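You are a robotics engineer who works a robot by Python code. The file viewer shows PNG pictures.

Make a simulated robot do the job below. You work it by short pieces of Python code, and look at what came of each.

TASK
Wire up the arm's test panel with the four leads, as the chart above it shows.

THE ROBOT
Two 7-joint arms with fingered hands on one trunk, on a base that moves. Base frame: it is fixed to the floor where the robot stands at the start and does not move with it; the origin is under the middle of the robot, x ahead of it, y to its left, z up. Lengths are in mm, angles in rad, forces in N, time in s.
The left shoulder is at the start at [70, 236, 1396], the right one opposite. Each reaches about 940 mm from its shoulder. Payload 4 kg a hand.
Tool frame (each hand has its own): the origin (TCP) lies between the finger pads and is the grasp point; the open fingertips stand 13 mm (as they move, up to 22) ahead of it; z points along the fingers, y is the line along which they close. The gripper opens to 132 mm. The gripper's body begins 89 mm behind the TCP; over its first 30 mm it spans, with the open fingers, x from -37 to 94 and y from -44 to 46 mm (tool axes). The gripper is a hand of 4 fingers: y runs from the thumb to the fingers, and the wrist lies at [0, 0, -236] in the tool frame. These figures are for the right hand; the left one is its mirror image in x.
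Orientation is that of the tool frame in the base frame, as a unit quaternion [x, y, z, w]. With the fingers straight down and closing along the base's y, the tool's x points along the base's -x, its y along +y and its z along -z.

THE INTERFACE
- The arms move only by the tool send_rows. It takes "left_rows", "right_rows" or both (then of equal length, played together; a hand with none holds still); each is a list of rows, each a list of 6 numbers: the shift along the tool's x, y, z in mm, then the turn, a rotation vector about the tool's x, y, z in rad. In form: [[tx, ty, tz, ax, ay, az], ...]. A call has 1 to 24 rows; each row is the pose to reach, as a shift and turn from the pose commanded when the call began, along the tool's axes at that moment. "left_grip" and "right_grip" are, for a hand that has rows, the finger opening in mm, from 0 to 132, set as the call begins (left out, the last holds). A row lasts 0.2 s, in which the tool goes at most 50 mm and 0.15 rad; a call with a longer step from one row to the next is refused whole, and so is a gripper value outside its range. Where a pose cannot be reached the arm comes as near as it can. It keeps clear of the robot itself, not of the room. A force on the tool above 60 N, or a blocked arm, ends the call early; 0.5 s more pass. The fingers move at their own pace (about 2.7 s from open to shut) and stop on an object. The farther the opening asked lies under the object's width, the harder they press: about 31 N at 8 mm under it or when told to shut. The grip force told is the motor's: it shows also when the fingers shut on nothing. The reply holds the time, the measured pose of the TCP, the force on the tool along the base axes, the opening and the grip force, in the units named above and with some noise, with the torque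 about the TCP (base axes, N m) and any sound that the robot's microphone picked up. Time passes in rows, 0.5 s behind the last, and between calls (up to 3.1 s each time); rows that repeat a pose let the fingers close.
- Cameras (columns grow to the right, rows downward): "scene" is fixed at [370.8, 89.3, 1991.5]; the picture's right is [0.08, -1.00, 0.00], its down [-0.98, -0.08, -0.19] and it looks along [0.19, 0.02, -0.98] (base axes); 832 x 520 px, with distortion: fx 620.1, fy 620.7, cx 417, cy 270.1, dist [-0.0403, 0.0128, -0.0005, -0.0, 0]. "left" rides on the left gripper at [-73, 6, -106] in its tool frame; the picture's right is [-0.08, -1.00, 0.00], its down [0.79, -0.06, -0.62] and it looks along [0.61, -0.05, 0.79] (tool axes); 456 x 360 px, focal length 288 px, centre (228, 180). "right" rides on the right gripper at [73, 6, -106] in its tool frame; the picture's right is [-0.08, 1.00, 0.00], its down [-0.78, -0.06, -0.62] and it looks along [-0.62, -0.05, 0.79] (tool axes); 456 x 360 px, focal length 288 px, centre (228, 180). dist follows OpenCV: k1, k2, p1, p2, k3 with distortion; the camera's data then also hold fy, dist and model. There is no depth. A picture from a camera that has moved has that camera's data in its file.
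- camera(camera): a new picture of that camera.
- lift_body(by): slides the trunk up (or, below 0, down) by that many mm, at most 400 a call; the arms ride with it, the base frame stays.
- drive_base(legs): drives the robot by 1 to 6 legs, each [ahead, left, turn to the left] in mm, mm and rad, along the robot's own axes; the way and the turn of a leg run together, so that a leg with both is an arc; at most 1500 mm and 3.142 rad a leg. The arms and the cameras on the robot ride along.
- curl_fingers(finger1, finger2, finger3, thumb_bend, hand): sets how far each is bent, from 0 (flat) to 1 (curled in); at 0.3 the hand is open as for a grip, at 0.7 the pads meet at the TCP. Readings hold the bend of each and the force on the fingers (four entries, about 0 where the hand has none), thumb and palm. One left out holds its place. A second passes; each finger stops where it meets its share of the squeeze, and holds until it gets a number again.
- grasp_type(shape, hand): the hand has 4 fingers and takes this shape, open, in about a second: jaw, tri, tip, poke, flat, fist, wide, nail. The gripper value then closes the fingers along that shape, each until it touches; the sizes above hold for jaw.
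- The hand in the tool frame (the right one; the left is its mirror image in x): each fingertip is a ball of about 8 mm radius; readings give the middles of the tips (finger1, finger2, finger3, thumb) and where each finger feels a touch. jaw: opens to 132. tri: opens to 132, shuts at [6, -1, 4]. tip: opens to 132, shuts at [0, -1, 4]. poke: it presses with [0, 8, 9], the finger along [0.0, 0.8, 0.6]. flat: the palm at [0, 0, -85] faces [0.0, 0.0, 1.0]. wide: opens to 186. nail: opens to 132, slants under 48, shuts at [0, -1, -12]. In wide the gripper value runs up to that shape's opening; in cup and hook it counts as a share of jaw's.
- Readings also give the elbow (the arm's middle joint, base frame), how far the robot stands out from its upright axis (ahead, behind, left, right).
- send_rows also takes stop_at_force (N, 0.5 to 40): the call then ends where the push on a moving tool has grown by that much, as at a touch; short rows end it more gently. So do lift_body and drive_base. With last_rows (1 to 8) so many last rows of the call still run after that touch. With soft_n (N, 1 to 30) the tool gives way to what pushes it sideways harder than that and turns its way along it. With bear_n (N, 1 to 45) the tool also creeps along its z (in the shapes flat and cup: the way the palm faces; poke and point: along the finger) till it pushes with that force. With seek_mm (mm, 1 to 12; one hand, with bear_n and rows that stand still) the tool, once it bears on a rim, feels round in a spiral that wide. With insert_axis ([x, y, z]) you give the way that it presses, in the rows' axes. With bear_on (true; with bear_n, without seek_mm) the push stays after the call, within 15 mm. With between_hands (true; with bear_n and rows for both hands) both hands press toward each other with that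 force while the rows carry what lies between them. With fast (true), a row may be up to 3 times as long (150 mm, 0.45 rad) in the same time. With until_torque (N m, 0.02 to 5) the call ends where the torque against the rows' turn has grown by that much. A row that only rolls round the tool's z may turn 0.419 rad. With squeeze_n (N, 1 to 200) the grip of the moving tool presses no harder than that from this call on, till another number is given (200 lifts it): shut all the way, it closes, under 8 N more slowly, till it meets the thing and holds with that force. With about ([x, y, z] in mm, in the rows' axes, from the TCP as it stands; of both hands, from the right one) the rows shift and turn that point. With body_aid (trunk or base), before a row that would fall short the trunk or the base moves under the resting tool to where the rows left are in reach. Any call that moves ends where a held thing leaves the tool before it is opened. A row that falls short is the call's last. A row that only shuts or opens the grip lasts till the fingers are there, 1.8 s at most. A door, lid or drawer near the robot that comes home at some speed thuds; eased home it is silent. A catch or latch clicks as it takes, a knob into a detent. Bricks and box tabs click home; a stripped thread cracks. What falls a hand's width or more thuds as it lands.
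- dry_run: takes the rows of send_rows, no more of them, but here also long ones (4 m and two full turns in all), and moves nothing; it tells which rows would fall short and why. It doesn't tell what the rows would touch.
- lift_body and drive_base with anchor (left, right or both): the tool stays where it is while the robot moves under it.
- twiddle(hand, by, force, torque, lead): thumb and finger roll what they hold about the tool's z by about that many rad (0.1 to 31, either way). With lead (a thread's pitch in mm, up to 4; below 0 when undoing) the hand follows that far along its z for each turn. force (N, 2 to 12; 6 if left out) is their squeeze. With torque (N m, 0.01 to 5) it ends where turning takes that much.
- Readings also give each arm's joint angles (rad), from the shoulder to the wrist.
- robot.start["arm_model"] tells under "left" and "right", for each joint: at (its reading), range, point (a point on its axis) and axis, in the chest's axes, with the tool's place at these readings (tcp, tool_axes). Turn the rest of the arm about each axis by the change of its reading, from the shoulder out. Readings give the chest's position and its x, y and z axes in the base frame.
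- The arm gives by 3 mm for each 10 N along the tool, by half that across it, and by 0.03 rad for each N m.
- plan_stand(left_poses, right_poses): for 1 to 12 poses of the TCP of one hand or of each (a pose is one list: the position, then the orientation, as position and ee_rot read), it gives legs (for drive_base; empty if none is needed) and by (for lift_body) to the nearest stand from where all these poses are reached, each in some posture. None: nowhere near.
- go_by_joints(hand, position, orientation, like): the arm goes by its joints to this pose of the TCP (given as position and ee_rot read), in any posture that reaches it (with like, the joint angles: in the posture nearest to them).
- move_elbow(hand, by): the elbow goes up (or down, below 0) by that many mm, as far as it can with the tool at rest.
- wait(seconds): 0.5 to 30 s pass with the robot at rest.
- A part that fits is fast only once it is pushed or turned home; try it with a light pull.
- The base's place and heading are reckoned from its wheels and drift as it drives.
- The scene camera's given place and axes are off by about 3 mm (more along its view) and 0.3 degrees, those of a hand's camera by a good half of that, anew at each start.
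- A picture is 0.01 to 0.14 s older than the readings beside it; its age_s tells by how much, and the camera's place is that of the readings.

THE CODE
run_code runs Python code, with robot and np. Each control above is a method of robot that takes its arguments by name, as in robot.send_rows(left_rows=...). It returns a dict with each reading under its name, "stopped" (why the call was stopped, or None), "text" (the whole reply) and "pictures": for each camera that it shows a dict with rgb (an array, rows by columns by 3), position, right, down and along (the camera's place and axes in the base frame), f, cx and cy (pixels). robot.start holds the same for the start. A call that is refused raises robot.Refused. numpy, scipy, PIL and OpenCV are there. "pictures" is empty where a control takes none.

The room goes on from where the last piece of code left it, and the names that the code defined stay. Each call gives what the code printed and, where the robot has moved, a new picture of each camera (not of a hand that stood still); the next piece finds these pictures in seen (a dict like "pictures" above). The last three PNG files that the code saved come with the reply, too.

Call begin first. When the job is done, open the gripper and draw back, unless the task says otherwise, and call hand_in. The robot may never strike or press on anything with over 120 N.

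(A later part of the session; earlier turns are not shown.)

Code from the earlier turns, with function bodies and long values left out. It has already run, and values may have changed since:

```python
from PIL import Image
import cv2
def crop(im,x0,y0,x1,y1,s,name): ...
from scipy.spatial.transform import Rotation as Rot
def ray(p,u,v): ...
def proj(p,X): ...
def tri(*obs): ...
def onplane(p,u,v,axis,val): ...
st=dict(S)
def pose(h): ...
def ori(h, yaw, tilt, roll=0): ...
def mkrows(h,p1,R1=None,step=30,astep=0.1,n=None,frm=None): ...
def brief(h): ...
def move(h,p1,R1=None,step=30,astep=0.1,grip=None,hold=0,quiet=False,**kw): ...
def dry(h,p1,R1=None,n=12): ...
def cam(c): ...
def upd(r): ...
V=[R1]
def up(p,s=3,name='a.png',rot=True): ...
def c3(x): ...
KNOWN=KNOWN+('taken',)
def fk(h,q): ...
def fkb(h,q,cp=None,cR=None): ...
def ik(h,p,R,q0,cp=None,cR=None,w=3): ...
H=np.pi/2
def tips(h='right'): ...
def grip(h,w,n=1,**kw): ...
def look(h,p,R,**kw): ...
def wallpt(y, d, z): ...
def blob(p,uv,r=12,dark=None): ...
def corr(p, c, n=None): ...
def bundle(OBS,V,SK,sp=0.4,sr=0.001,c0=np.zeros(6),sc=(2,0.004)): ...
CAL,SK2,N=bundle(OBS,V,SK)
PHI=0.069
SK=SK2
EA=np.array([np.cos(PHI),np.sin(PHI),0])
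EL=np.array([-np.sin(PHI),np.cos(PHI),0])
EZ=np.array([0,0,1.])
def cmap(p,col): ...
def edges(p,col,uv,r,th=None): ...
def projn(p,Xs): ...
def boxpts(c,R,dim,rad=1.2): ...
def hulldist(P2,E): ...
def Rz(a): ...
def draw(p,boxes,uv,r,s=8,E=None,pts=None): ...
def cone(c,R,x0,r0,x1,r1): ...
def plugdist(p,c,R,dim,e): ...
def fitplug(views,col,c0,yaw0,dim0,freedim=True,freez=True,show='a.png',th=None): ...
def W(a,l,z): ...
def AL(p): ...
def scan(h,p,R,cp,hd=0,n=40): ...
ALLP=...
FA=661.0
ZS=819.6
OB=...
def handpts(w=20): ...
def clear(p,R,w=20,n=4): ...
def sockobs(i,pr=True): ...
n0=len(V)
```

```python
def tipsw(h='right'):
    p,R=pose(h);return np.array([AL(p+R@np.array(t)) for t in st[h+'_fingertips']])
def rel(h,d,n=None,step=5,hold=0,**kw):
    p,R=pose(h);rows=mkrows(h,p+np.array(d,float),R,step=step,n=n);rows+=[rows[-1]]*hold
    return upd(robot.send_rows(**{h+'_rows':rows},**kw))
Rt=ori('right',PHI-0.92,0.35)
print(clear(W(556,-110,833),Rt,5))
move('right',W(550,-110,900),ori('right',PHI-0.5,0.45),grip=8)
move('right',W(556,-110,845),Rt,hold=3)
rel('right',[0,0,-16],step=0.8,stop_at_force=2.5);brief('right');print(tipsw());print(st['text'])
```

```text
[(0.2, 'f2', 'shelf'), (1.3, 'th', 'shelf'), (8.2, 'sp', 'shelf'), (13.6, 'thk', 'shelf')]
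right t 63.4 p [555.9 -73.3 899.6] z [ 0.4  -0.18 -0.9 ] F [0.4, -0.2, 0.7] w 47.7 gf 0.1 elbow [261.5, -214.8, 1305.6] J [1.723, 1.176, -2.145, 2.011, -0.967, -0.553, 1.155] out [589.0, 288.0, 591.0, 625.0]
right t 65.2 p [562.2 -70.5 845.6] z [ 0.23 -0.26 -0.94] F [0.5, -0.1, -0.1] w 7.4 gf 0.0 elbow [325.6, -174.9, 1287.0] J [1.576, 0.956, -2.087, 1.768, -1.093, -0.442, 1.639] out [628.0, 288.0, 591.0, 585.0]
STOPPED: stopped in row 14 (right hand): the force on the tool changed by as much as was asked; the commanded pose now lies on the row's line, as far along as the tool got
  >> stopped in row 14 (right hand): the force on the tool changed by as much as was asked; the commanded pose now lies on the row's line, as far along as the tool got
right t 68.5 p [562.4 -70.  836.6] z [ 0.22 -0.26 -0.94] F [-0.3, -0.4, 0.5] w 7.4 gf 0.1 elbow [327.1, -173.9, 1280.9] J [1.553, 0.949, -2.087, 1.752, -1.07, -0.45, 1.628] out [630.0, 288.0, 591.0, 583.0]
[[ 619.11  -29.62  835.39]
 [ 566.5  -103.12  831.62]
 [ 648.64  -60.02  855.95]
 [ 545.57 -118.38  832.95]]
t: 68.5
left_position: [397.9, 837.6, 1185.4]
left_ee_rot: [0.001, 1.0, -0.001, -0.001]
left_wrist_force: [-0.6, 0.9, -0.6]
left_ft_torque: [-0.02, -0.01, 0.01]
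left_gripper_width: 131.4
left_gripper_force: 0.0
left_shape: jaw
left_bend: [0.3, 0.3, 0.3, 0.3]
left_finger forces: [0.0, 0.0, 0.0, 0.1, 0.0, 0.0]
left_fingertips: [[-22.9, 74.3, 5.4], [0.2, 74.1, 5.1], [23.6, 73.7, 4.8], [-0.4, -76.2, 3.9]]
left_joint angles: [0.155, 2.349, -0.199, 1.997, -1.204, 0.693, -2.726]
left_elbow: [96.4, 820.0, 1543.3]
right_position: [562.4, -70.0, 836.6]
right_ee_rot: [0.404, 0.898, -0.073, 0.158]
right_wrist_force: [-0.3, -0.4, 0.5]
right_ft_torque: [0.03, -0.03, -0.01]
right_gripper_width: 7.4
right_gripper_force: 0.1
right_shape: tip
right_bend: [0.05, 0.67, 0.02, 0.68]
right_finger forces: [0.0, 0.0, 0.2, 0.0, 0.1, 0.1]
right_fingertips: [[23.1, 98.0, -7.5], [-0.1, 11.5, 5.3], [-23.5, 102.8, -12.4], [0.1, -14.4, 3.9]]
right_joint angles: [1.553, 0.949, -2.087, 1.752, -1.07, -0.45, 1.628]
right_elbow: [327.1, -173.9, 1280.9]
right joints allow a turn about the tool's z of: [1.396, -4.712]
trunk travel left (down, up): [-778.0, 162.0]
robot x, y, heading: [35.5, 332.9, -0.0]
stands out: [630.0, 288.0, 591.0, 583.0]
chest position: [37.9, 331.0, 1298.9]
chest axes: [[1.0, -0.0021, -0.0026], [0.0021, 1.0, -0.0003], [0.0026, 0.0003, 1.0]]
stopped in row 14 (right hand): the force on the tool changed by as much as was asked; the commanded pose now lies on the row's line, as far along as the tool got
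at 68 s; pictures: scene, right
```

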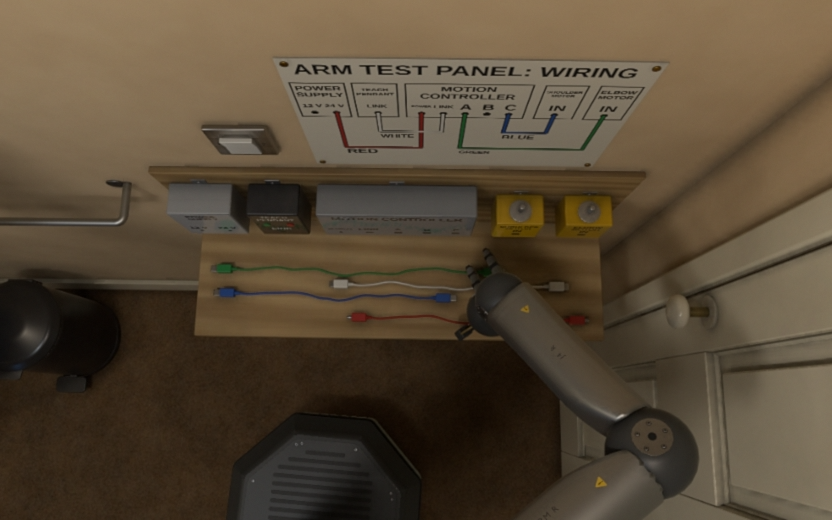

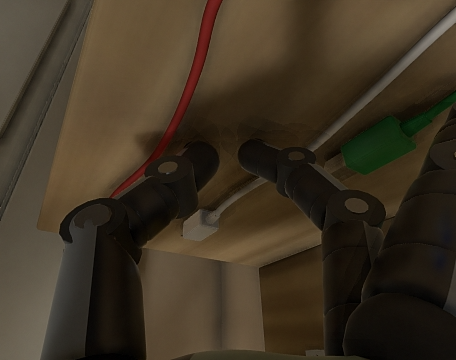

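```python
def fmean(s=0.6):
    upd(robot.wait(seconds=s));return np.array(st['right_wrist_force'])
print(fmean(1),tipsw()[:,2],st['right_finger forces'])
for i in range(8):
    rel('right',[0,0,-0.6],n=1);f=fmean()
    print(pose('right')[0],f,tipsw()[:,2],st['right_finger forces'],[ (k,v) for k,v in st.items() if 'touch' in k])
    if f[2]>2.5:break
```

```text
[-0.9 -1.2  2.1] [836.55 830.52 854.85 831.85] [0.0, 0.0, 0.0, 0.0, 1.7, 0.0]
[563.8 -70.6 835.5] [-0.8 -0.1  2.1] [837.08 830.52 854.85 831.85] [0.0, 0.0, 0.0, 0.1, 1.7, 0.0] [('right_touch', [None, None, None, [6.1, -16.1, 15.1]])]
[563.8 -70.2 835. ] [ 0.9 -0.4  1.8] [836.58 830.02 854.35 831.87] [0.0, 0.9, 0.1, 0.1, 0.0, 0.0] [('right_touch', [None, [5.6, 11.4, 15.1], None, None])]
[563.6 -70.1 835.1] [-0.2  0.5  4.4] [836.68 830.12 854.45 831.97] [0.0, 0.1, 0.0, 0.1, 4.1, 0.0] [('right_touch', [None, None, None, [6.4, -15.7, 13.8]])]
at 73 s; pictures: scene
```

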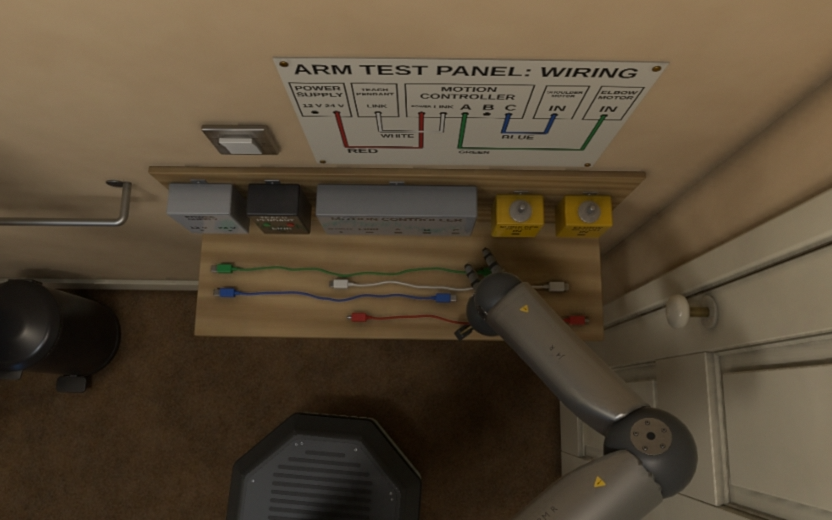

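```python
def shot(h='right',w=0.0):
    if w:upd(robot.wait(seconds=w))
    p=cam(h);p['tcp']=pose(h);p['tips']=np.array(st[h+'_fingertips']);p['w']=st[h+'_gripper_width'];return p
def bright(im,g=0.6):return np.clip(255*(im/255.)**g*1.15,0,255).astype(np.uint8)
def showtips(p,name='a.png',s=6,box=(140,90,330,230),extra=[]):
    q=corr(p,CAL);x0,y0,x1,y1=box
    im=cv2.resize(bright(p['rgb'])[y0:y1,x0:x1],None,fx=s,fy=s,interpolation=cv2.INTER_CUBIC)
    T=lambda u:tuple(int(round(a)) for a in (np.array(u)-[x0,y0]+0.5)*s-0.5)
    t,R=p['tcp']
    for i in (1,3):
        x=t+R@p['tips'][i];d=(x-q['position'])@q['along'];cv2.circle(im,T(proj(q,x)),int(9*288/d*s),(255,255,0),1);cv2.drawMarker(im,T(proj(q,x)),(255,255,0))
    for x in extra:cv2.drawMarker(im,T(proj(q,x)),(0,255,255))
    Image.fromarray(im).save(name)
p=shot();t,R=p['tcp'];showtips(p,extra=[t+R@np.array(x) for x in ([6.1,-16.1,15.1],[5.6,11.4,15.1])])
rel('right',[0,0,30]);grip('right',15);p=shot(w=0.5);showtips(p,'b.png');tips()
```

```text
tip 13.9 [0.03, 0.65, 0.02, 0.66] [[22.9, 99.8, -10.4], [-0.4, 16.0, 5.0], [-23.5, 102.8, -12.4], [-0.7, -17.6, 4.3]]
at 76 s; pictures: scene, right, a.png, b.png
```

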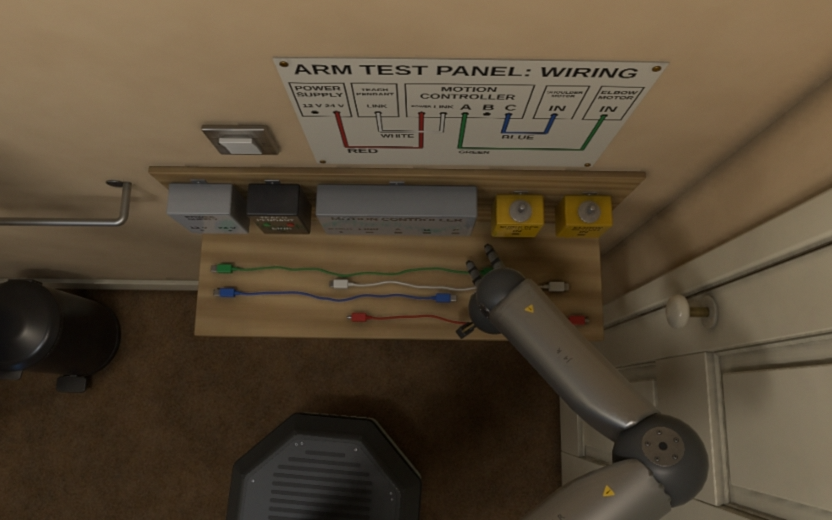

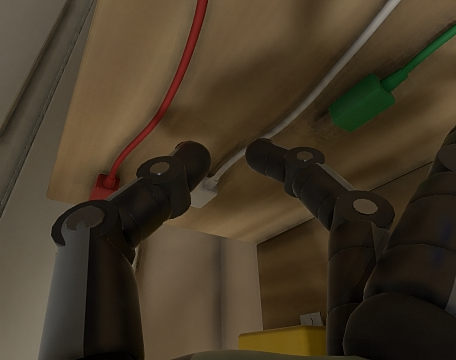

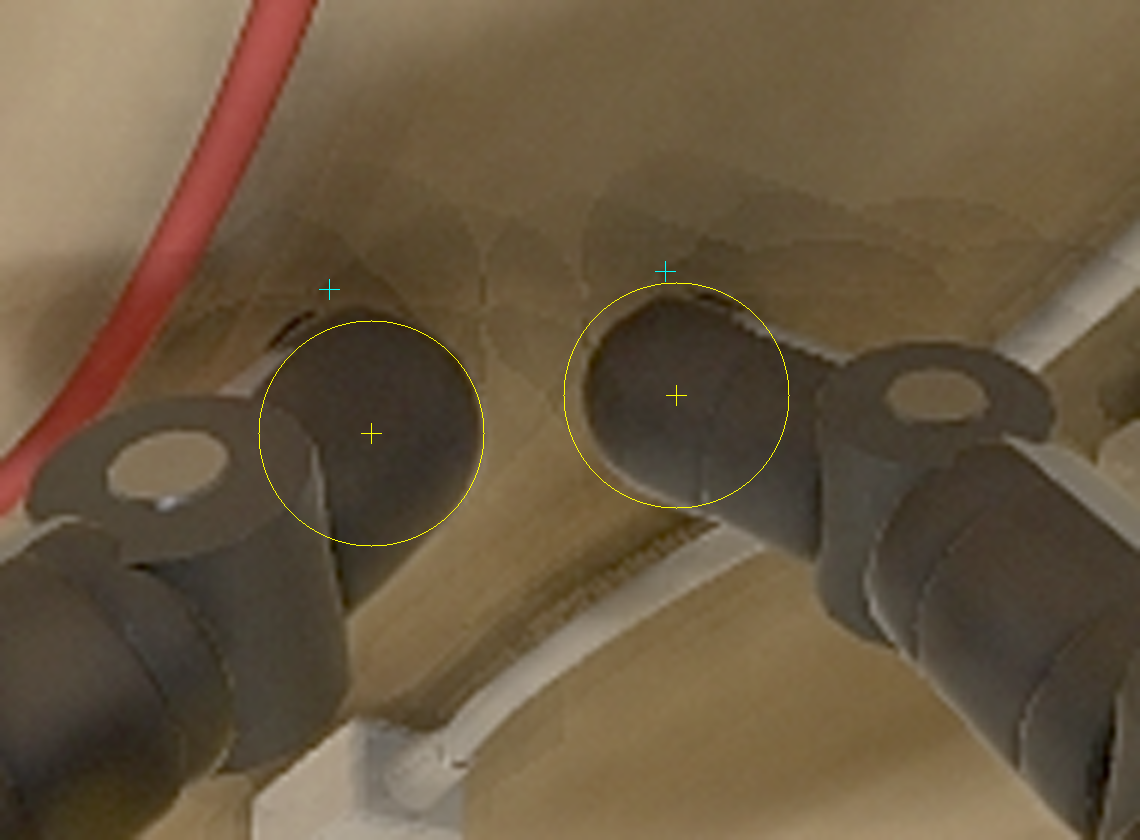

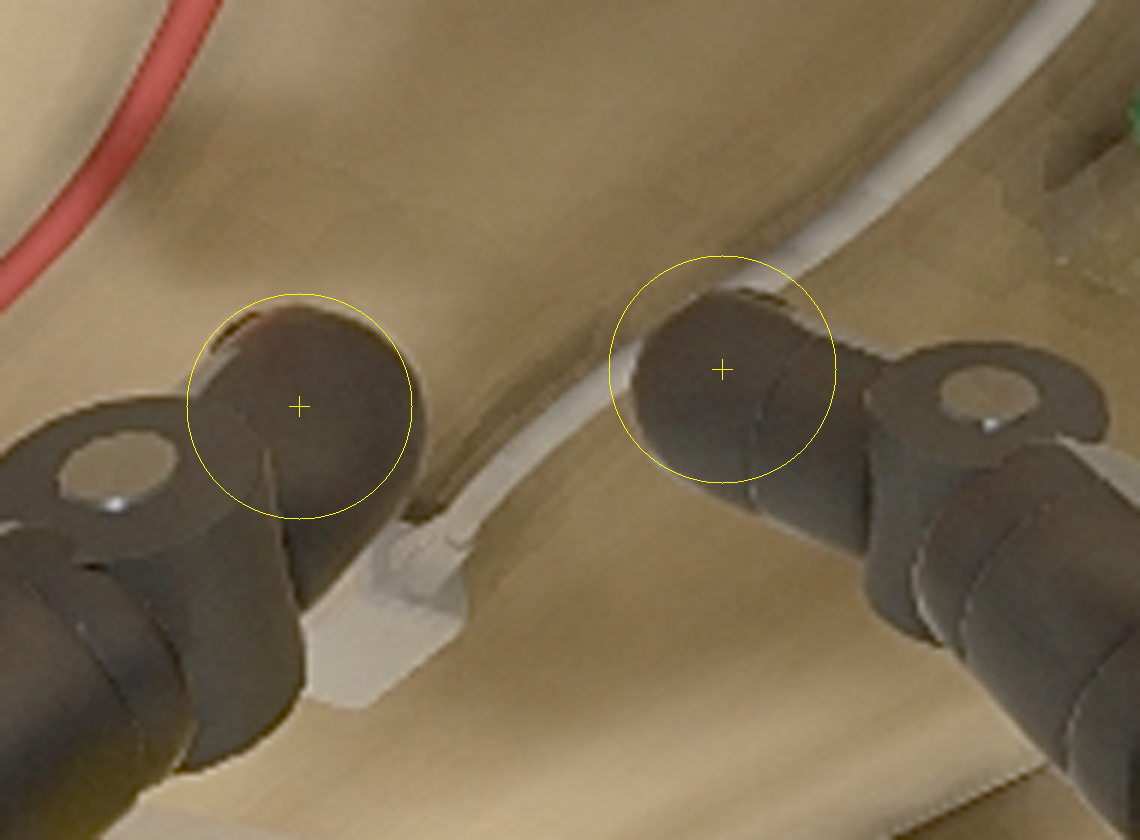

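```python
DIM={'green':np.array([28,15.4,14.]),'blue':np.array([28,15.4,14.])}
GR=fitplug([p],'green',[619.6,-27.6,826.6],PHI-H,DIM['green'],freedim=False,freez=False,show='a.png')
PIN=np.array([0,-0.8,4.4])  # middle of the pinch in the tool frame
def tcp_for(pt,R):return np.array(pt)-R@PIN
Rg=ori('right',PHI-0.92,0.45)
tg=tcp_for([GR[0],GR[1]+2,ZS+12],Rg);print(tg,clear(tg,Rg,34,8))
move('right',tg+[0,0,40],Rg,grip=34,step=15,hold=2)
move('right',tg+[0,0,18],Rg,hold=2)
p=shot(w=0.5);showtips(p,'b.png',box=(130,50,340,210),s=5)
GR=fitplug([p],'green',GR[:3],PHI-H,DIM['green'],freedim=False,freez=False,show='c.png')
```

```text
green c [622.91 -29.06 826.6 ] yaw-PHI -1.559 dim [28.  15.4 14. ]
[622.25 -25.1  835.56] [(-0.5, 'sp', 'wall'), (2.9, 'f2', 'shelf'), (4.0, 'th', 'shelf'), (8.1, 'sp', 'shelf'), (14.2, 'spk2', 'ctrl'), (15.6, 'thk', 'shelf'), (15.8, 'body', 'ctrl'), (16.6, 'f2k', 'shelf')]
right t 77.7 p [621.9 -30.7 875.5] z [ 0.28 -0.32 -0.9 ] F [-3.3, -10.2, 0.3] w 32.1 gf 0.1 elbow [376.2, -126.9, 1293.7] J [1.611, 0.764, -2.049, 1.662, -1.199, -0.445, 1.782] out [685.0, 288.0, 590.0, 539.0]
right t 78.5 p [617.8 -32.8 851.7] z [ 0.29 -0.31 -0.9 ] F [-8.7, -19.8, 1.3] w 32.1 gf 0.0 elbow [374.2, -129.8, 1281.0] J [1.566, 0.764, -2.061, 1.648, -1.14, -0.48, 1.747] out [685.0, 288.0, 588.0, 542.0]
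green c [619.59 -27.05 826.6 ] yaw-PHI -1.575 dim [28.  15.4 14. ]
at 79 s; pictures: scene, right, left, a.png, b.png, c.png
```

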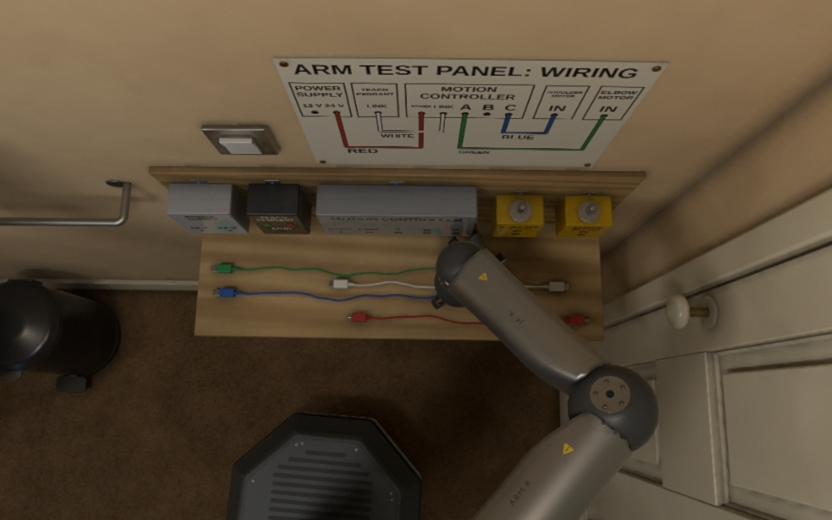

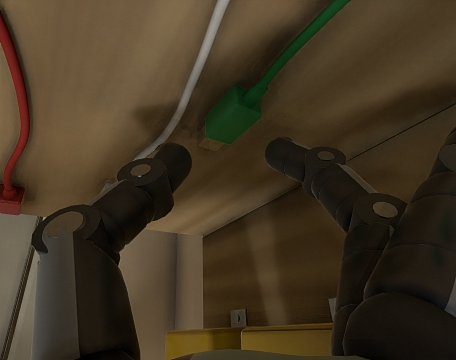

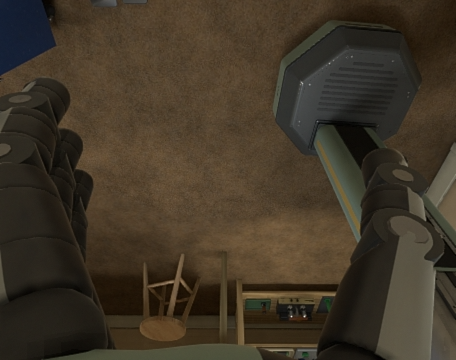

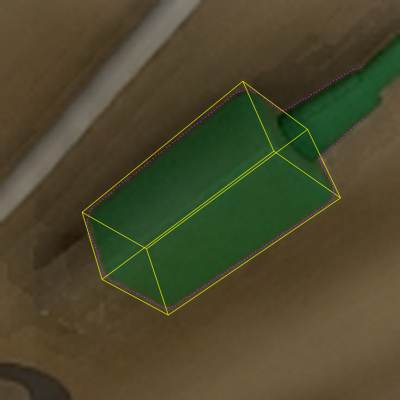

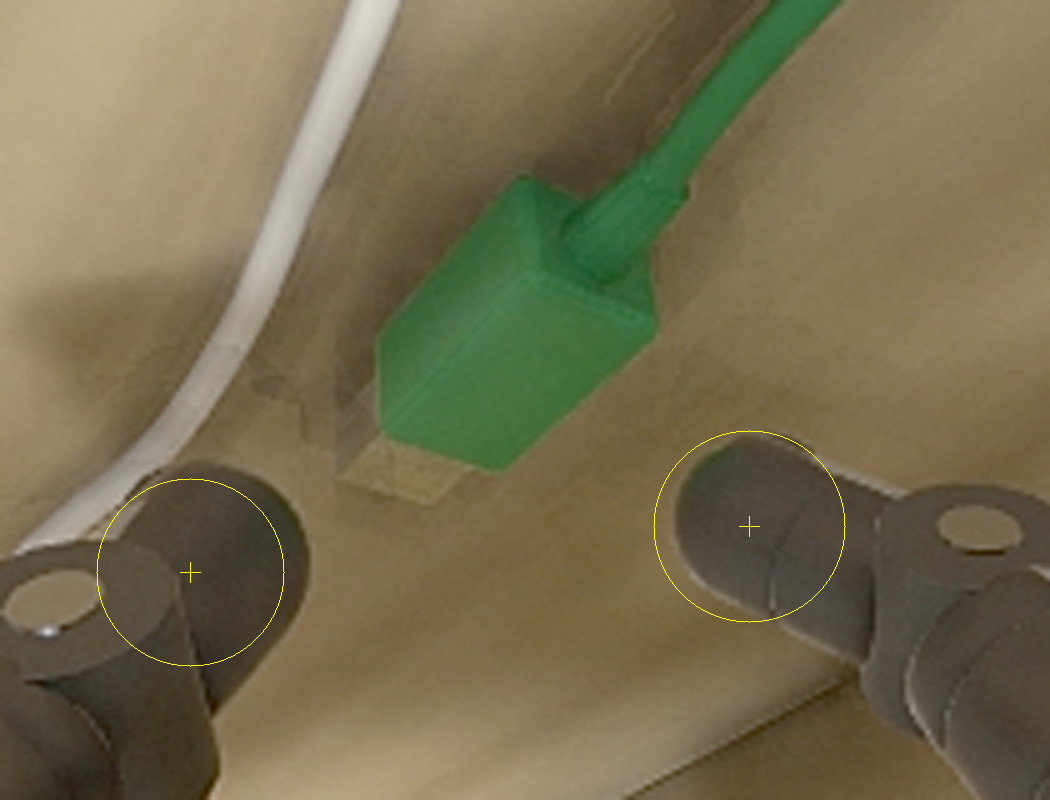

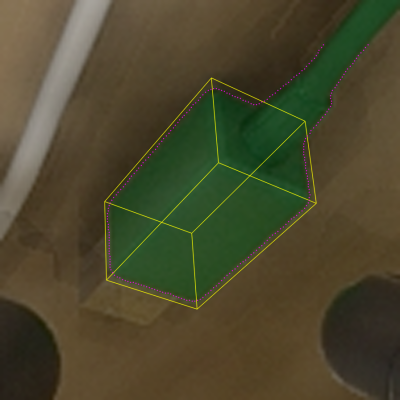

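```python
print(st['text'][st['text'].find('right_position'):]);print(clear(*pose('right'),34,8),tipsw())
rel('right',-12*EA-6*EL,step=4,hold=2);brief('right');print(fmean(),st['right_finger forces'],st.get('right_touch'))
```

```text
n
[(3.4, 'spk2', 'ctrl'), (4.9, 'sp', 'wall'), (14.9, 'spk2', 'sh'), (19.5, 'spk', 'ctrl'), (20.6, 'f2', 'shelf'), (20.8, 'th', 'shelf'), (22.9, 'body', 'sh'), (25.0, 'spk', 'wall')] [[678.13   6.55 854.16]
 [635.02 -59.85 848.91]
 [704.4  -24.69 875.6 ]
 [592.72 -91.62 849.01]]
right t 80.7 p [611.2 -26.3 852.7] z [ 0.29 -0.34 -0.9 ] F [-2.3, -0.2, -4.4] w 32.1 gf 0.0 elbow [375.8, -125.5, 1281.0] J [1.567, 0.756, -2.068, 1.679, -1.168, -0.508, 1.763] out [676.0, 288.0, 592.0, 536.0]
[-3.9 -2.7 -8.4] [0.0, 0.1, 8.8, 0.0, 0.0, 0.0] [None, None, [-30.1, 70.7, -64.2], None]
at 81 s; pictures: scene, right
```

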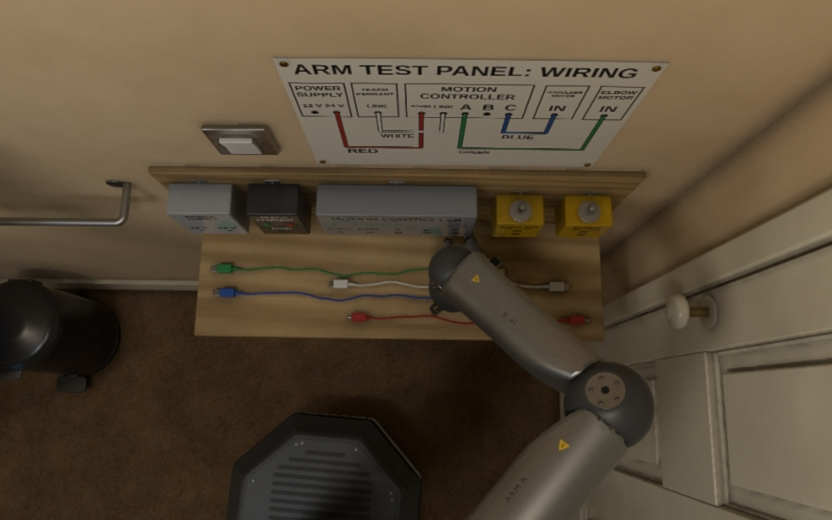

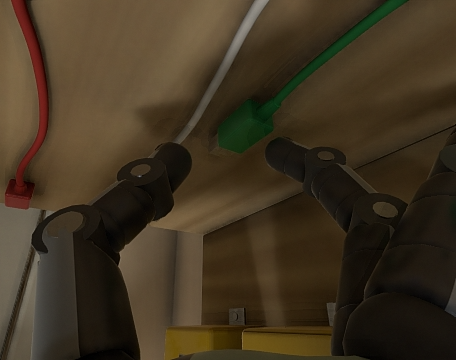

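```python
t,R=pose('right');print(AL(t+R@np.array(st['right_touch'][2])))
rel('right',-14*EA-5*EL-6*EZ,step=4,hold=2);brief('right');print(fmean(),st['right_finger forces'],st.get('right_touch'),st['right_fingertips'])
p=shot();GR=fitplug([p],'green',GR[:3],PHI-H,DIM['green'],freedim=False,freez=False,show='c.png')
```

```text
[661.44 -25.87 919.95]
right t 82.9 p [597.  -31.7 849.1] z [ 0.29 -0.33 -0.9 ] F [0.1, 0.4, 1.5] w 32.5 gf 0.1 elbow [367.0, -135.6, 1277.4] J [1.56, 0.792, -2.073, 1.723, -1.159, -0.534, 1.77] out [662.0, 288.0, 592.0, 545.0]
[ 0.5 -0.2  2.6] [0.0, 1.8, 0.0, 0.0, 0.0, 0.1] [None, [4.9, 25.5, 14.6], None, None] [[22.8, 101.2, -10.9], [0.2, 25.3, 4.7], [-22.8, 103.3, -12.1], [-0.1, -27.6, 3.7]]
green c [621.87 -29.49 826.6 ] yaw-PHI -1.564 dim [28.  15.4 14. ]
at 84 s; pictures: scene, right, c.png
```

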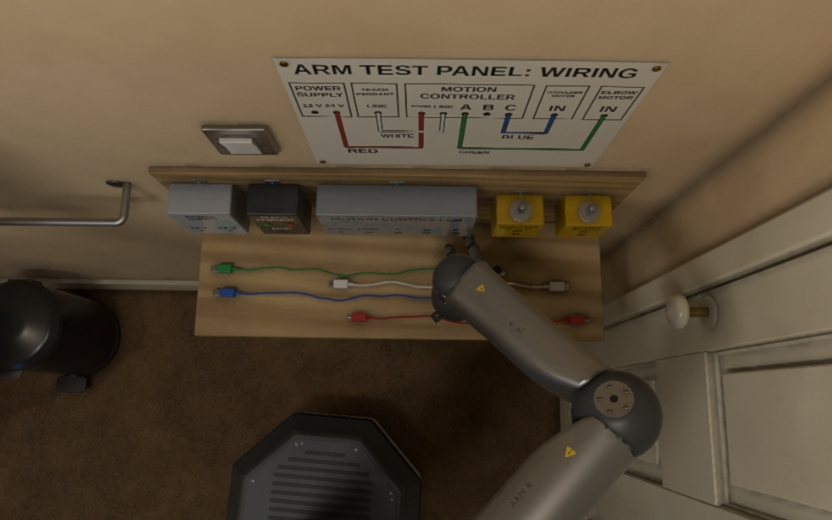

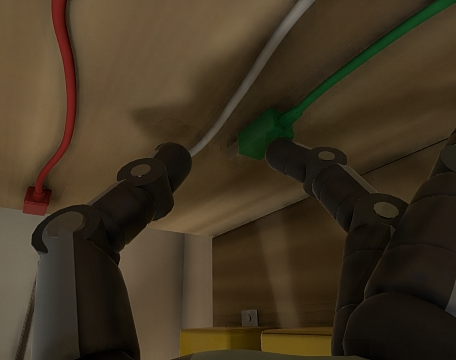

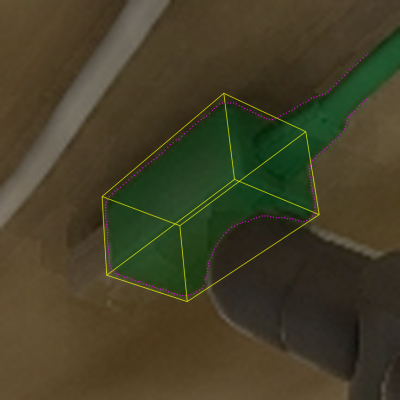

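```python
rel('right',3*EZ,n=1);rel('right',-45*EA+3*EZ,step=10,hold=1);brief('right')
for k in('ctrl','sh','el','pend','ps'):
    lo,hi=OB[k];OB[k]=([lo[0]-1,lo[1]-3,922],[hi[0],hi[1]+3,hi[2]])
def handpts(w=20):
    y=w/2+9;P=[([0,y,4.5],9,'f2'),([0,-y,3.3],9.5,'th'),([0,y+22,-14],12,'f2k'),([0,-y-20,-14],13,'thk'),([0,max(50,y+15),-40],13,'f2k2'),([0,-max(52,y+15),-42],14,'thk2'),([0,-46,-70],14,'thk3')]
    for x in(-23,23):P+=[([x,103,-12.4],9,'sp'),([x,92,-24],11,'spk'),([x,82,-36],12,'spk'),([x,64,-57],12,'spk2'),([x,48,-76],13,'spk3')]
    for x in(-32,32):
        for yy in(-38,38):
            for z in(-95,-130):P.append(([x,yy,z],8,'body'))
    P+=[([80,6,-106],20,'cam'),([0,0,-180],48,'wr1'),([0,0,-236],62,'wr2')]
    return P
def pathclear(p1,R1,w,frm=None):
    p0,R0=frm or pose('right');rv=Rot.from_matrix(R0.T@R1).as_rotvec();best=(999,)
    for s in np.linspace(0.03,1,16):
        c=clear(p0+(np.array(p1)-p0)*s,R0@Rot.from_rotvec(rv*s).as_matrix(),w,40)
        c=[x for x in c if not(x[2]=='shelf' and x[1] in('f2','th','sp') and x[0]>0)][0]
        best=min(best,c+(round(s,2),))
    return best
def go(p1,R1=None,mc=6,grip=None,hold=1,**kw):
    if R1 is None:R1=pose('right')[1]
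    c=pathclear(p1,R1,max(grip or 0,st['right_gripper_width']))
    if c[0]<mc:raise RuntimeError(f'clearance {c}')
    r=move('right',p1,R1,grip=grip,hold=hold,quiet=True,**kw);p,R=pose('right');F=np.array(st['right_wrist_force'])
    print('at',AL(p),'err',AL(p-p1),'aerr',round(np.linalg.norm(Rot.from_matrix(R.T@R1).as_rotvec()),3),'F',F,'w',st['right_gripper_width'],'clr',c,'J',np.round(st['right_joint angles'],1))
    if np.linalg.norm(F)>6:raise RuntimeError('force')
    return r
go(W(530,-75,900),ori('right',PHI-0.6,0.45),step=15)
go(W(550,-75,890),ori('right',PHI+0.4,0.45))
Rg=ori('right',PHI+1.2,0.4)
tg=tcp_for([620.5,-28,ZS+12],Rg);print(clear(tg,Rg,30,8),clear(tg+[0,0,25],Rg,30,4))
go(W(590,-75,875),Rg,grip=30)
p=shot(w=0.5);GR=fitplug([p],'green',GR[:3],PHI-H,DIM['green'],freedim=False,freez=False,show='c.png')
```

```text
right t 86.0 p [552.8 -37.  854.8] z [ 0.29 -0.33 -0.9 ] F [-0.3, -0.5, 0.2] w 32.4 gf 0.1 elbow [350.7, -151.9, 1281.2] J [1.545, 0.871, -2.079, 1.869, -1.19, -0.613, 1.838] out [618.0, 288.0, 592.0, 564.0]
at [528.81 -74.64 899.6 ] err [-1.19  0.36 -0.4 ] aerr 0.008 F [ 0.  -0.8 -0.9] w 32.2 clr (36.1, 'spk', 'shelf', np.float64(0.03)) J [ 1.6  1.1 -2.1  2.1 -1.1 -0.6  1.4]
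at [550.93 -75.16 890.5 ] err [ 0.93 -0.16  0.5 ] aerr 0.008 F [ 0.4 -0.5 -0.3] w 32.2 clr (53.6, 'sp', 'ctrl', np.float64(0.03)) J [ 1.6  1.3 -2.1  1.9 -0.7 -0.2  0. ]
[(2.9, 'f2', 'shelf'), (3.5, 'th', 'shelf'), (3.6, 'body', 'sh'), (8.5, 'body', 'sh'), (9.5, 'sp', 'shelf'), (10.6, 'thk3', 'sh'), (15.9, 'thk', 'shelf'), (16.9, 'f2k', 'shelf')] [(-2.7, 'thk3', 'sh'), (3.6, 'body', 'sh'), (8.5, 'body', 'sh'), (8.7, 'thk2', 'sh')]
at [590.8  -75.51 875.8 ] err [ 0.8  -0.51  0.8 ] aerr 0.008 F [ 0.4  0.4 -0.3] w 29.1 clr (14.7, 'thk2', 'sh', np.float64(1.0)) J [ 1.7  1.  -2.2  1.5 -0.7  0.4 -0.7]
green c [620.3  -26.72 826.6 ] yaw-PHI -1.571 dim [28.  15.4 14. ]
at 92 s; pictures: scene, right, c.png
```

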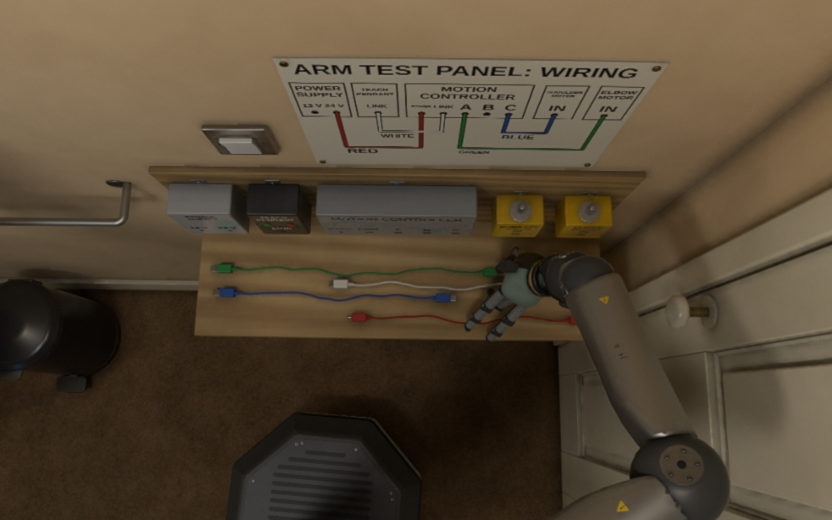

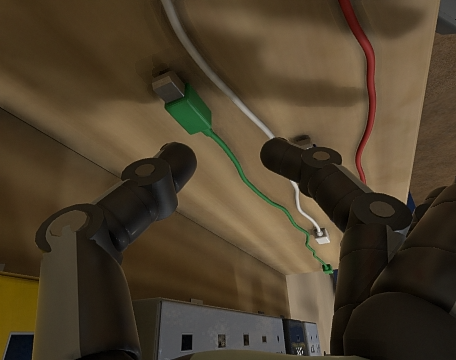

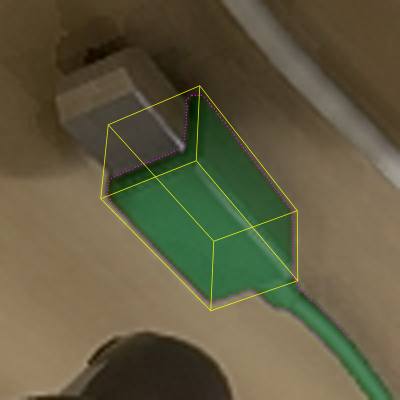

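```python
Rg=ori('right',PHI+1.12,0.48)
tg=tcp_for([620.3,-27.5,ZS+12],Rg);print(AL(tg),clear(tg,Rg,30,5),clear(tg+[0,0,18],Rg,30,4))
go(tg+[0,0,18]-25*EA,Rg,step=10)
go(tg+[0,0,18],Rg,mc=2,step=5,stop_at_force=4,hold=2)
p=shot(w=0.5);GR=fitplug([p],'green',GR[:3],PHI-H,DIM['green'],freedim=False,freez=False,show='c.png')
tg=tcp_for([GR[0],GR[1],ZS+12],Rg)
go(tg+[0,0,3],Rg,mc=0,step=3,stop_at_force=4,hold=2)
p=shot(w=0.5);showtips(p,'b.png',box=(130,70,340,230),s=5);print(st.get('right_touch'))
```

```text
[615.32 -71.68 835.5 ] [(2.9, 'f2', 'shelf'), (3.5, 'th', 'shelf'), (7.3, 'sp', 'shelf'), (9.2, 'body', 'sh'), (15.3, 'thk', 'shelf')] [(4.5, 'thk3', 'sh'), (9.2, 'body', 'sh'), (16.3, 'body', 'sh'), (17.9, 'thk2', 'sh')]
at [587.89 -71.2  852.4 ] err [-2.43  0.48 -1.1 ] aerr 0.008 F [-0.1  0.5 -1.5] w 29.1 clr (14.0, 'thk2', 'sh', np.float64(0.03)) J [ 1.6  1.1 -2.1  1.5 -0.6  0.4 -0.7]
at [616.34 -72.87 852.6 ] err [ 1.02 -1.19 -0.9 ] aerr 0.005 F [0.  0.8 0.3] w 29.1 clr (4.5, 'thk3', 'sh', np.float64(1.0)) J [ 1.5  1.  -2.1  1.4 -0.6  0.4 -0.7]
green c [621.23 -25.13 826.6 ] yaw-PHI -1.575 dim [28.  15.4 14. ]
at [616.36 -68.26 838.6 ] err [-0.05  1.13  0.1 ] aerr 0.006 F [ 0.6  0.4 -0.8] w 29.1 clr (4.2, 'thk3', 'sh', np.float64(0.03)) J [ 1.5  1.  -2.1  1.3 -0.6  0.4 -0.7]
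[None, [4.9, 25.5, 14.6], None, None]
at 98 s; pictures: scene, right, c.png, b.png
```

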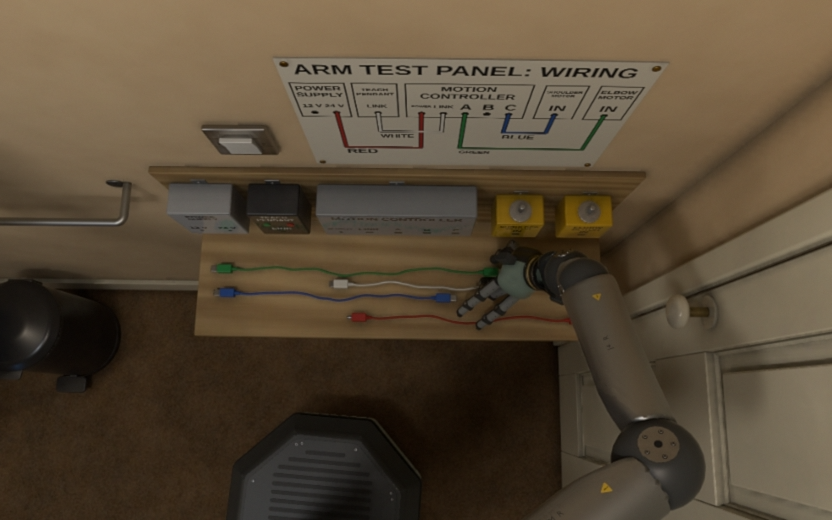

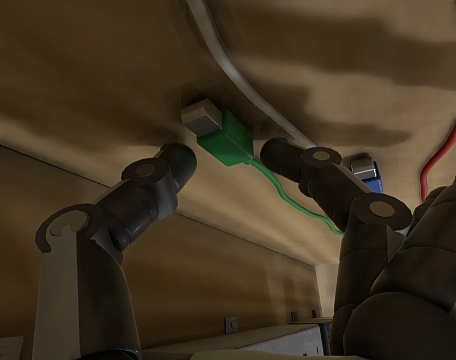

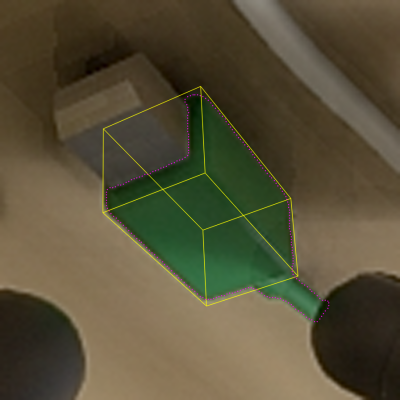

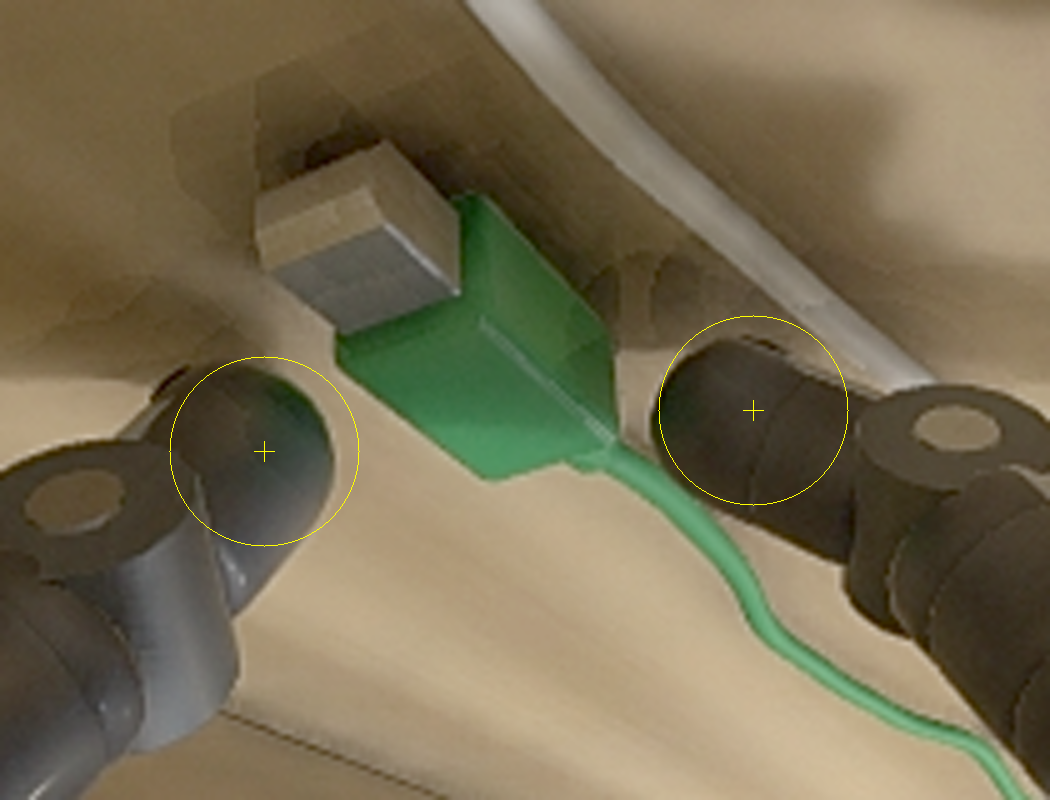

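```python
_upd=upd
def upd(r):
    if 'right_position' in r:st.pop('right_touch',None)
    st.update({k:v for k,v in r.items() if k!='pictures'})
    for l in r['text'].split('\n'):
        if l.strip() and not l.startswith(KNOWN) and 'joints allow' not in l: print('  >>',l[:200])
    return r
def fing():print('w',st['right_gripper_width'],'gf',st['right_gripper_force'],'ff',st['right_finger forces'],'touch',st.get('right_touch'),'tips',st['right_fingertips'][1],st['right_fingertips'][3],'F',st['right_wrist_force'],'p',AL(pose('right')[0]))
rel('right',-3.5*EL,n=1,hold=1)
rel('right',[0,0,-7],step=0.5,stop_at_force=2.5);fmean();fing()
grip('right',0,squeeze_n=15);fing();grip('right',0,3);fing()
p=shot();showtips(p,'a.png',box=(130,70,340,230),s=5)
rel('right',[0,0,10],step=3,hold=2);fing()
p=shot();showtips(p,'b.png',box=(130,70,340,230),s=5)
```

```text
>> stopped in row 12 (right hand): the force on the tool changed by as much as was asked; the commanded pose now lies on the row's line, as far along as the tool got
w 30.1 gf 0.0 ff [0.1, 0.0, 0.1, 0.1, 0.1, 0.0] touch None tips [0.0, 22.8, 5.2] [-0.4, -25.6, 3.8] F [-0.5, 0.6, 0.3] p [616.48 -72.38 836.2 ]
w 14.3 gf 7.2 ff [0.1, 7.6, 0.0, 0.0, 7.6, 0.0] touch [None, [-0.7, 8.4, 4.5], None, [1.2, -7.3, 3.5]] tips [0.0, 12.7, 4.7] [0.2, -15.8, 4.0] F [-0.3, 0.4, 0.7] p [616.28 -72.26 836.1 ]
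w 13.7 gf 14.8 ff [2.7, 12.5, 0.0, 0.1, 12.5, 0.0] touch [[26.0, 83.1, 6.8], [-1.5, 7.8, 5.2], None, [1.2, -7.9, 3.1]] tips [0.0, 12.7, 4.7] [-0.4, -14.4, 2.7] F [-1.1, 0.2, 2.6] p [616.91 -71.9  836.6 ]
w 13.8 gf 6.8 ff [0.0, 6.0, 0.1, 0.0, 5.9, 0.0] touch [None, [-1.0, 8.0, 5.4], None, [0.8, -9.2, 2.6]] tips [0.0, 12.7, 4.7] [0.0, -15.3, 3.3] F [0.6, 0.1, -0.9] p [617.49 -72.24 844.6 ]
at 106 s; pictures: scene, right, a.png, b.png
```

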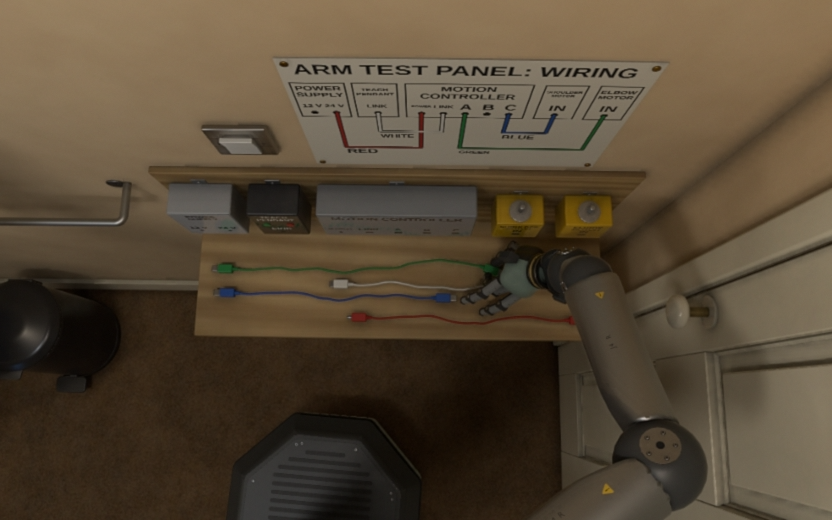

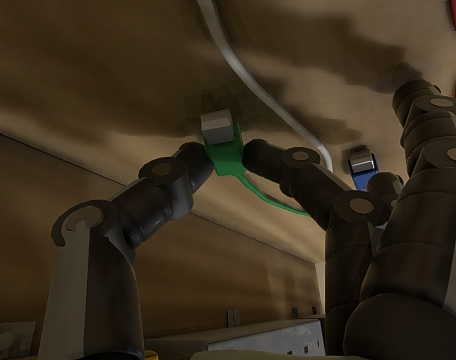

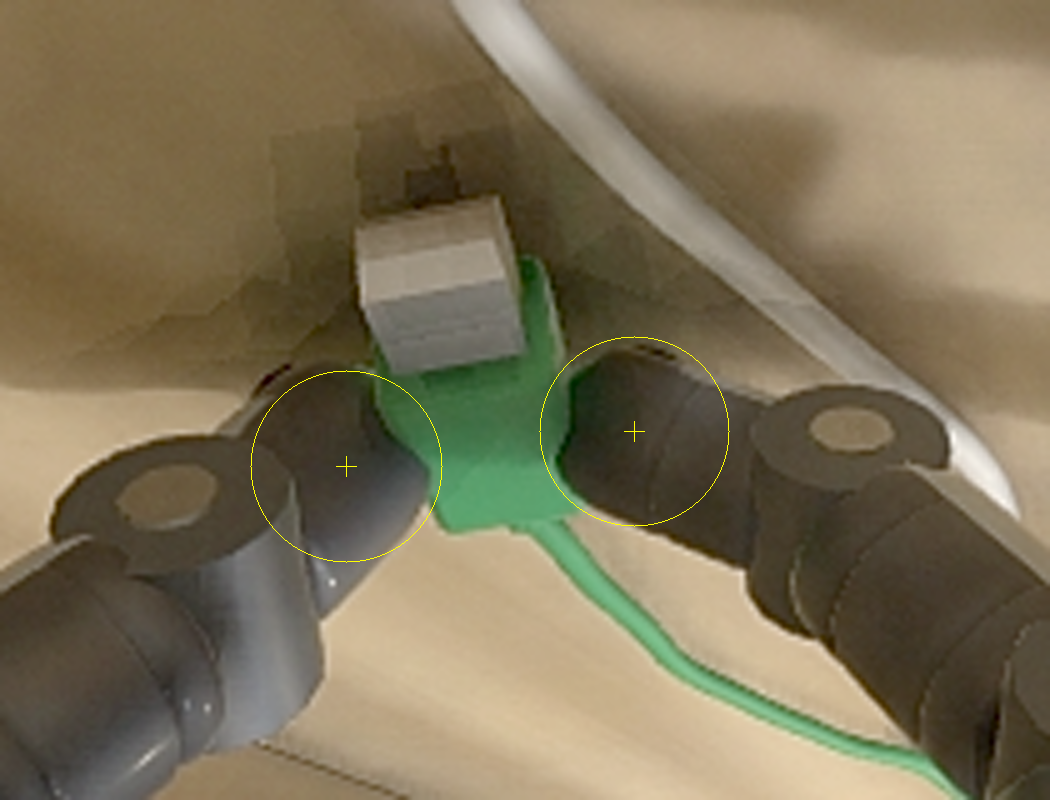

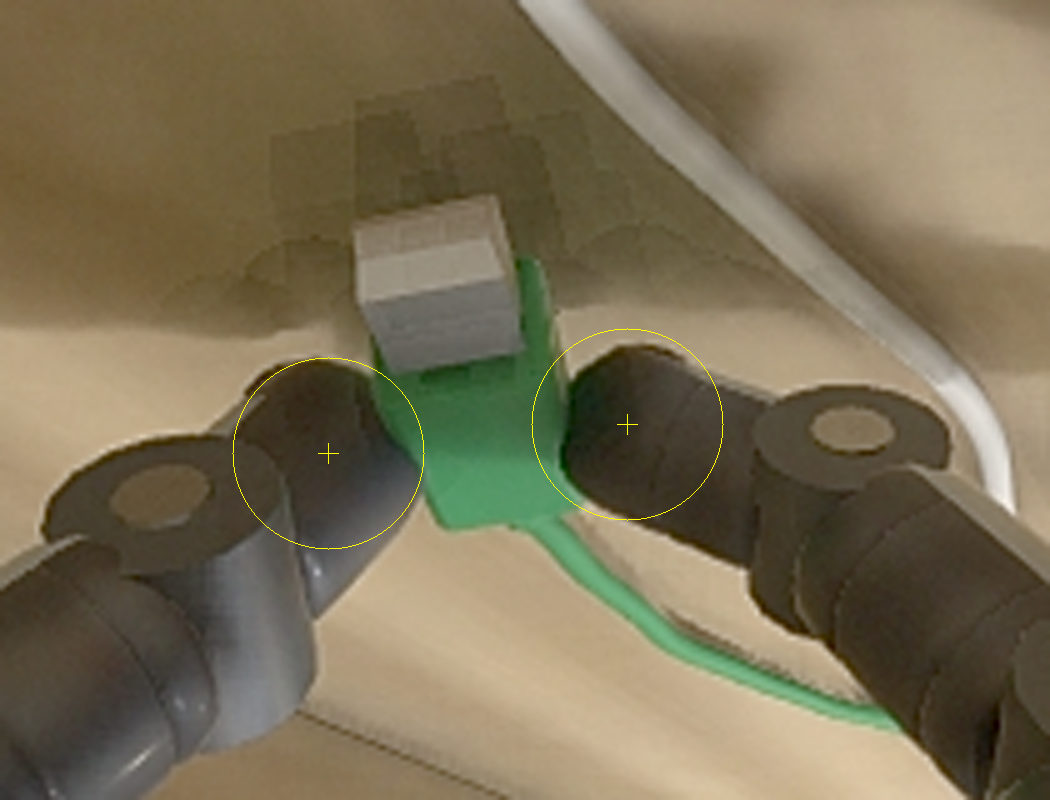

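```python
tips()
for i in range(3):
    fmean(0.7);fing();print(st['right_fingertips'][0],st['right_fingertips'][2],st['right_bend'])
rel('right',[0,0,8],step=4)
grip('right',6,4,squeeze_n=25);fing();tips()
for i in range(2):
    fmean(0.7);fing();print(st['right_fingertips'][0],st['right_fingertips'][2],st['right_bend'])
p=shot();showtips(p,'b.png',box=(130,70,340,230),s=5)
```

```text
tip 13.8 [0.27, 0.67, 0.27, 0.65] [[23.3, 77.0, 4.1], [0.0, 12.7, 4.7], [-23.3, 77.2, 4.2], [0.0, -15.3, 3.3]]
w 13.6 gf 7.3 ff [0.0, 5.7, 0.0, 0.0, 5.7, 0.0] touch [None, [-1.3, 8.7, 4.3], None, [1.0, -9.9, 2.8]] tips [0.0, 12.7, 4.7] [0.0, -15.3, 3.3] F [-0.2, 0.1, -0.5] p [617.38 -72.34 844.5 ]
[23.3, 77.0, 4.1] [-23.5, 77.8, 3.6] [0.27, 0.67, 0.26, 0.65]
w 13.6 gf 7.0 ff [0.1, 5.7, 0.1, 0.0, 5.7, 0.1] touch [None, [-0.9, 8.0, 4.6], None, [1.1, -8.9, 2.9]] tips [0.0, 12.7, 4.7] [0.0, -15.3, 3.3] F [0.2, 0.6, -0.8] p [617.39 -72.24 844.5 ]
[23.3, 77.0, 4.1] [-23.5, 77.8, 3.6] [0.27, 0.67, 0.26, 0.65]
w 13.6 gf 6.9 ff [0.0, 5.7, 0.0, 0.0, 5.7, 0.0] touch [None, [-0.6, 7.3, 4.7], None, [1.0, -8.7, 3.4]] tips [0.0, 12.7, 4.7] [0.0, -15.3, 3.3] F [-0.6, 0.2, -0.1] p [617.39 -72.24 844.5 ]
[23.3, 77.0, 4.1] [-23.5, 77.8, 3.6] [0.27, 0.67, 0.26, 0.65]
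w 12.9 gf 11.1 ff [0.1, 10.3, 0.0, 0.0, 10.1, 0.0] touch [None, [0.1, 7.7, 4.7], None, [-0.2, -8.0, 3.0]] tips [0.0, 12.7, 4.7] [0.1, -15.0, 3.1] F [0.5, -0.9, 0.4] p [616.24 -72.96 853.6 ]
tip 12.9 [0.27, 0.67, 0.26, 0.66] [[23.3, 77.0, 4.1], [0.0, 12.7, 4.7], [-23.5, 77.8, 3.6], [0.1, -15.0, 3.1]]
w 12.9 gf 11.2 ff [0.0, 9.8, 0.1, 0.0, 9.7, 0.1] touch [None, [0.0, 7.5, 5.1], None, [-0.1, -7.9, 2.2]] tips [0.0, 12.7, 4.7] [0.1, -15.0, 3.1] F [-0.5, -0.5, -0.7] p [616.24 -72.96 853.6 ]
[23.3, 77.0, 4.1] [-23.5, 77.8, 3.6] [0.27, 0.67, 0.27, 0.66]
w 12.5 gf 11.0 ff [0.0, 10.0, 0.0, 0.0, 9.9, 0.0] touch [None, [0.7, 8.2, 5.4], None, [0.1, -8.3, 3.2]] tips [0.0, 12.7, 4.7] [0.1, -15.0, 3.1] F [-0.2, 0.7, -0.4] p [616.24 -72.96 853.6 ]
[23.3, 77.0, 4.1] [-23.0, 76.7, 4.2] [0.27, 0.67, 0.27, 0.66]
at 111 s; pictures: scene, right, b.png
```

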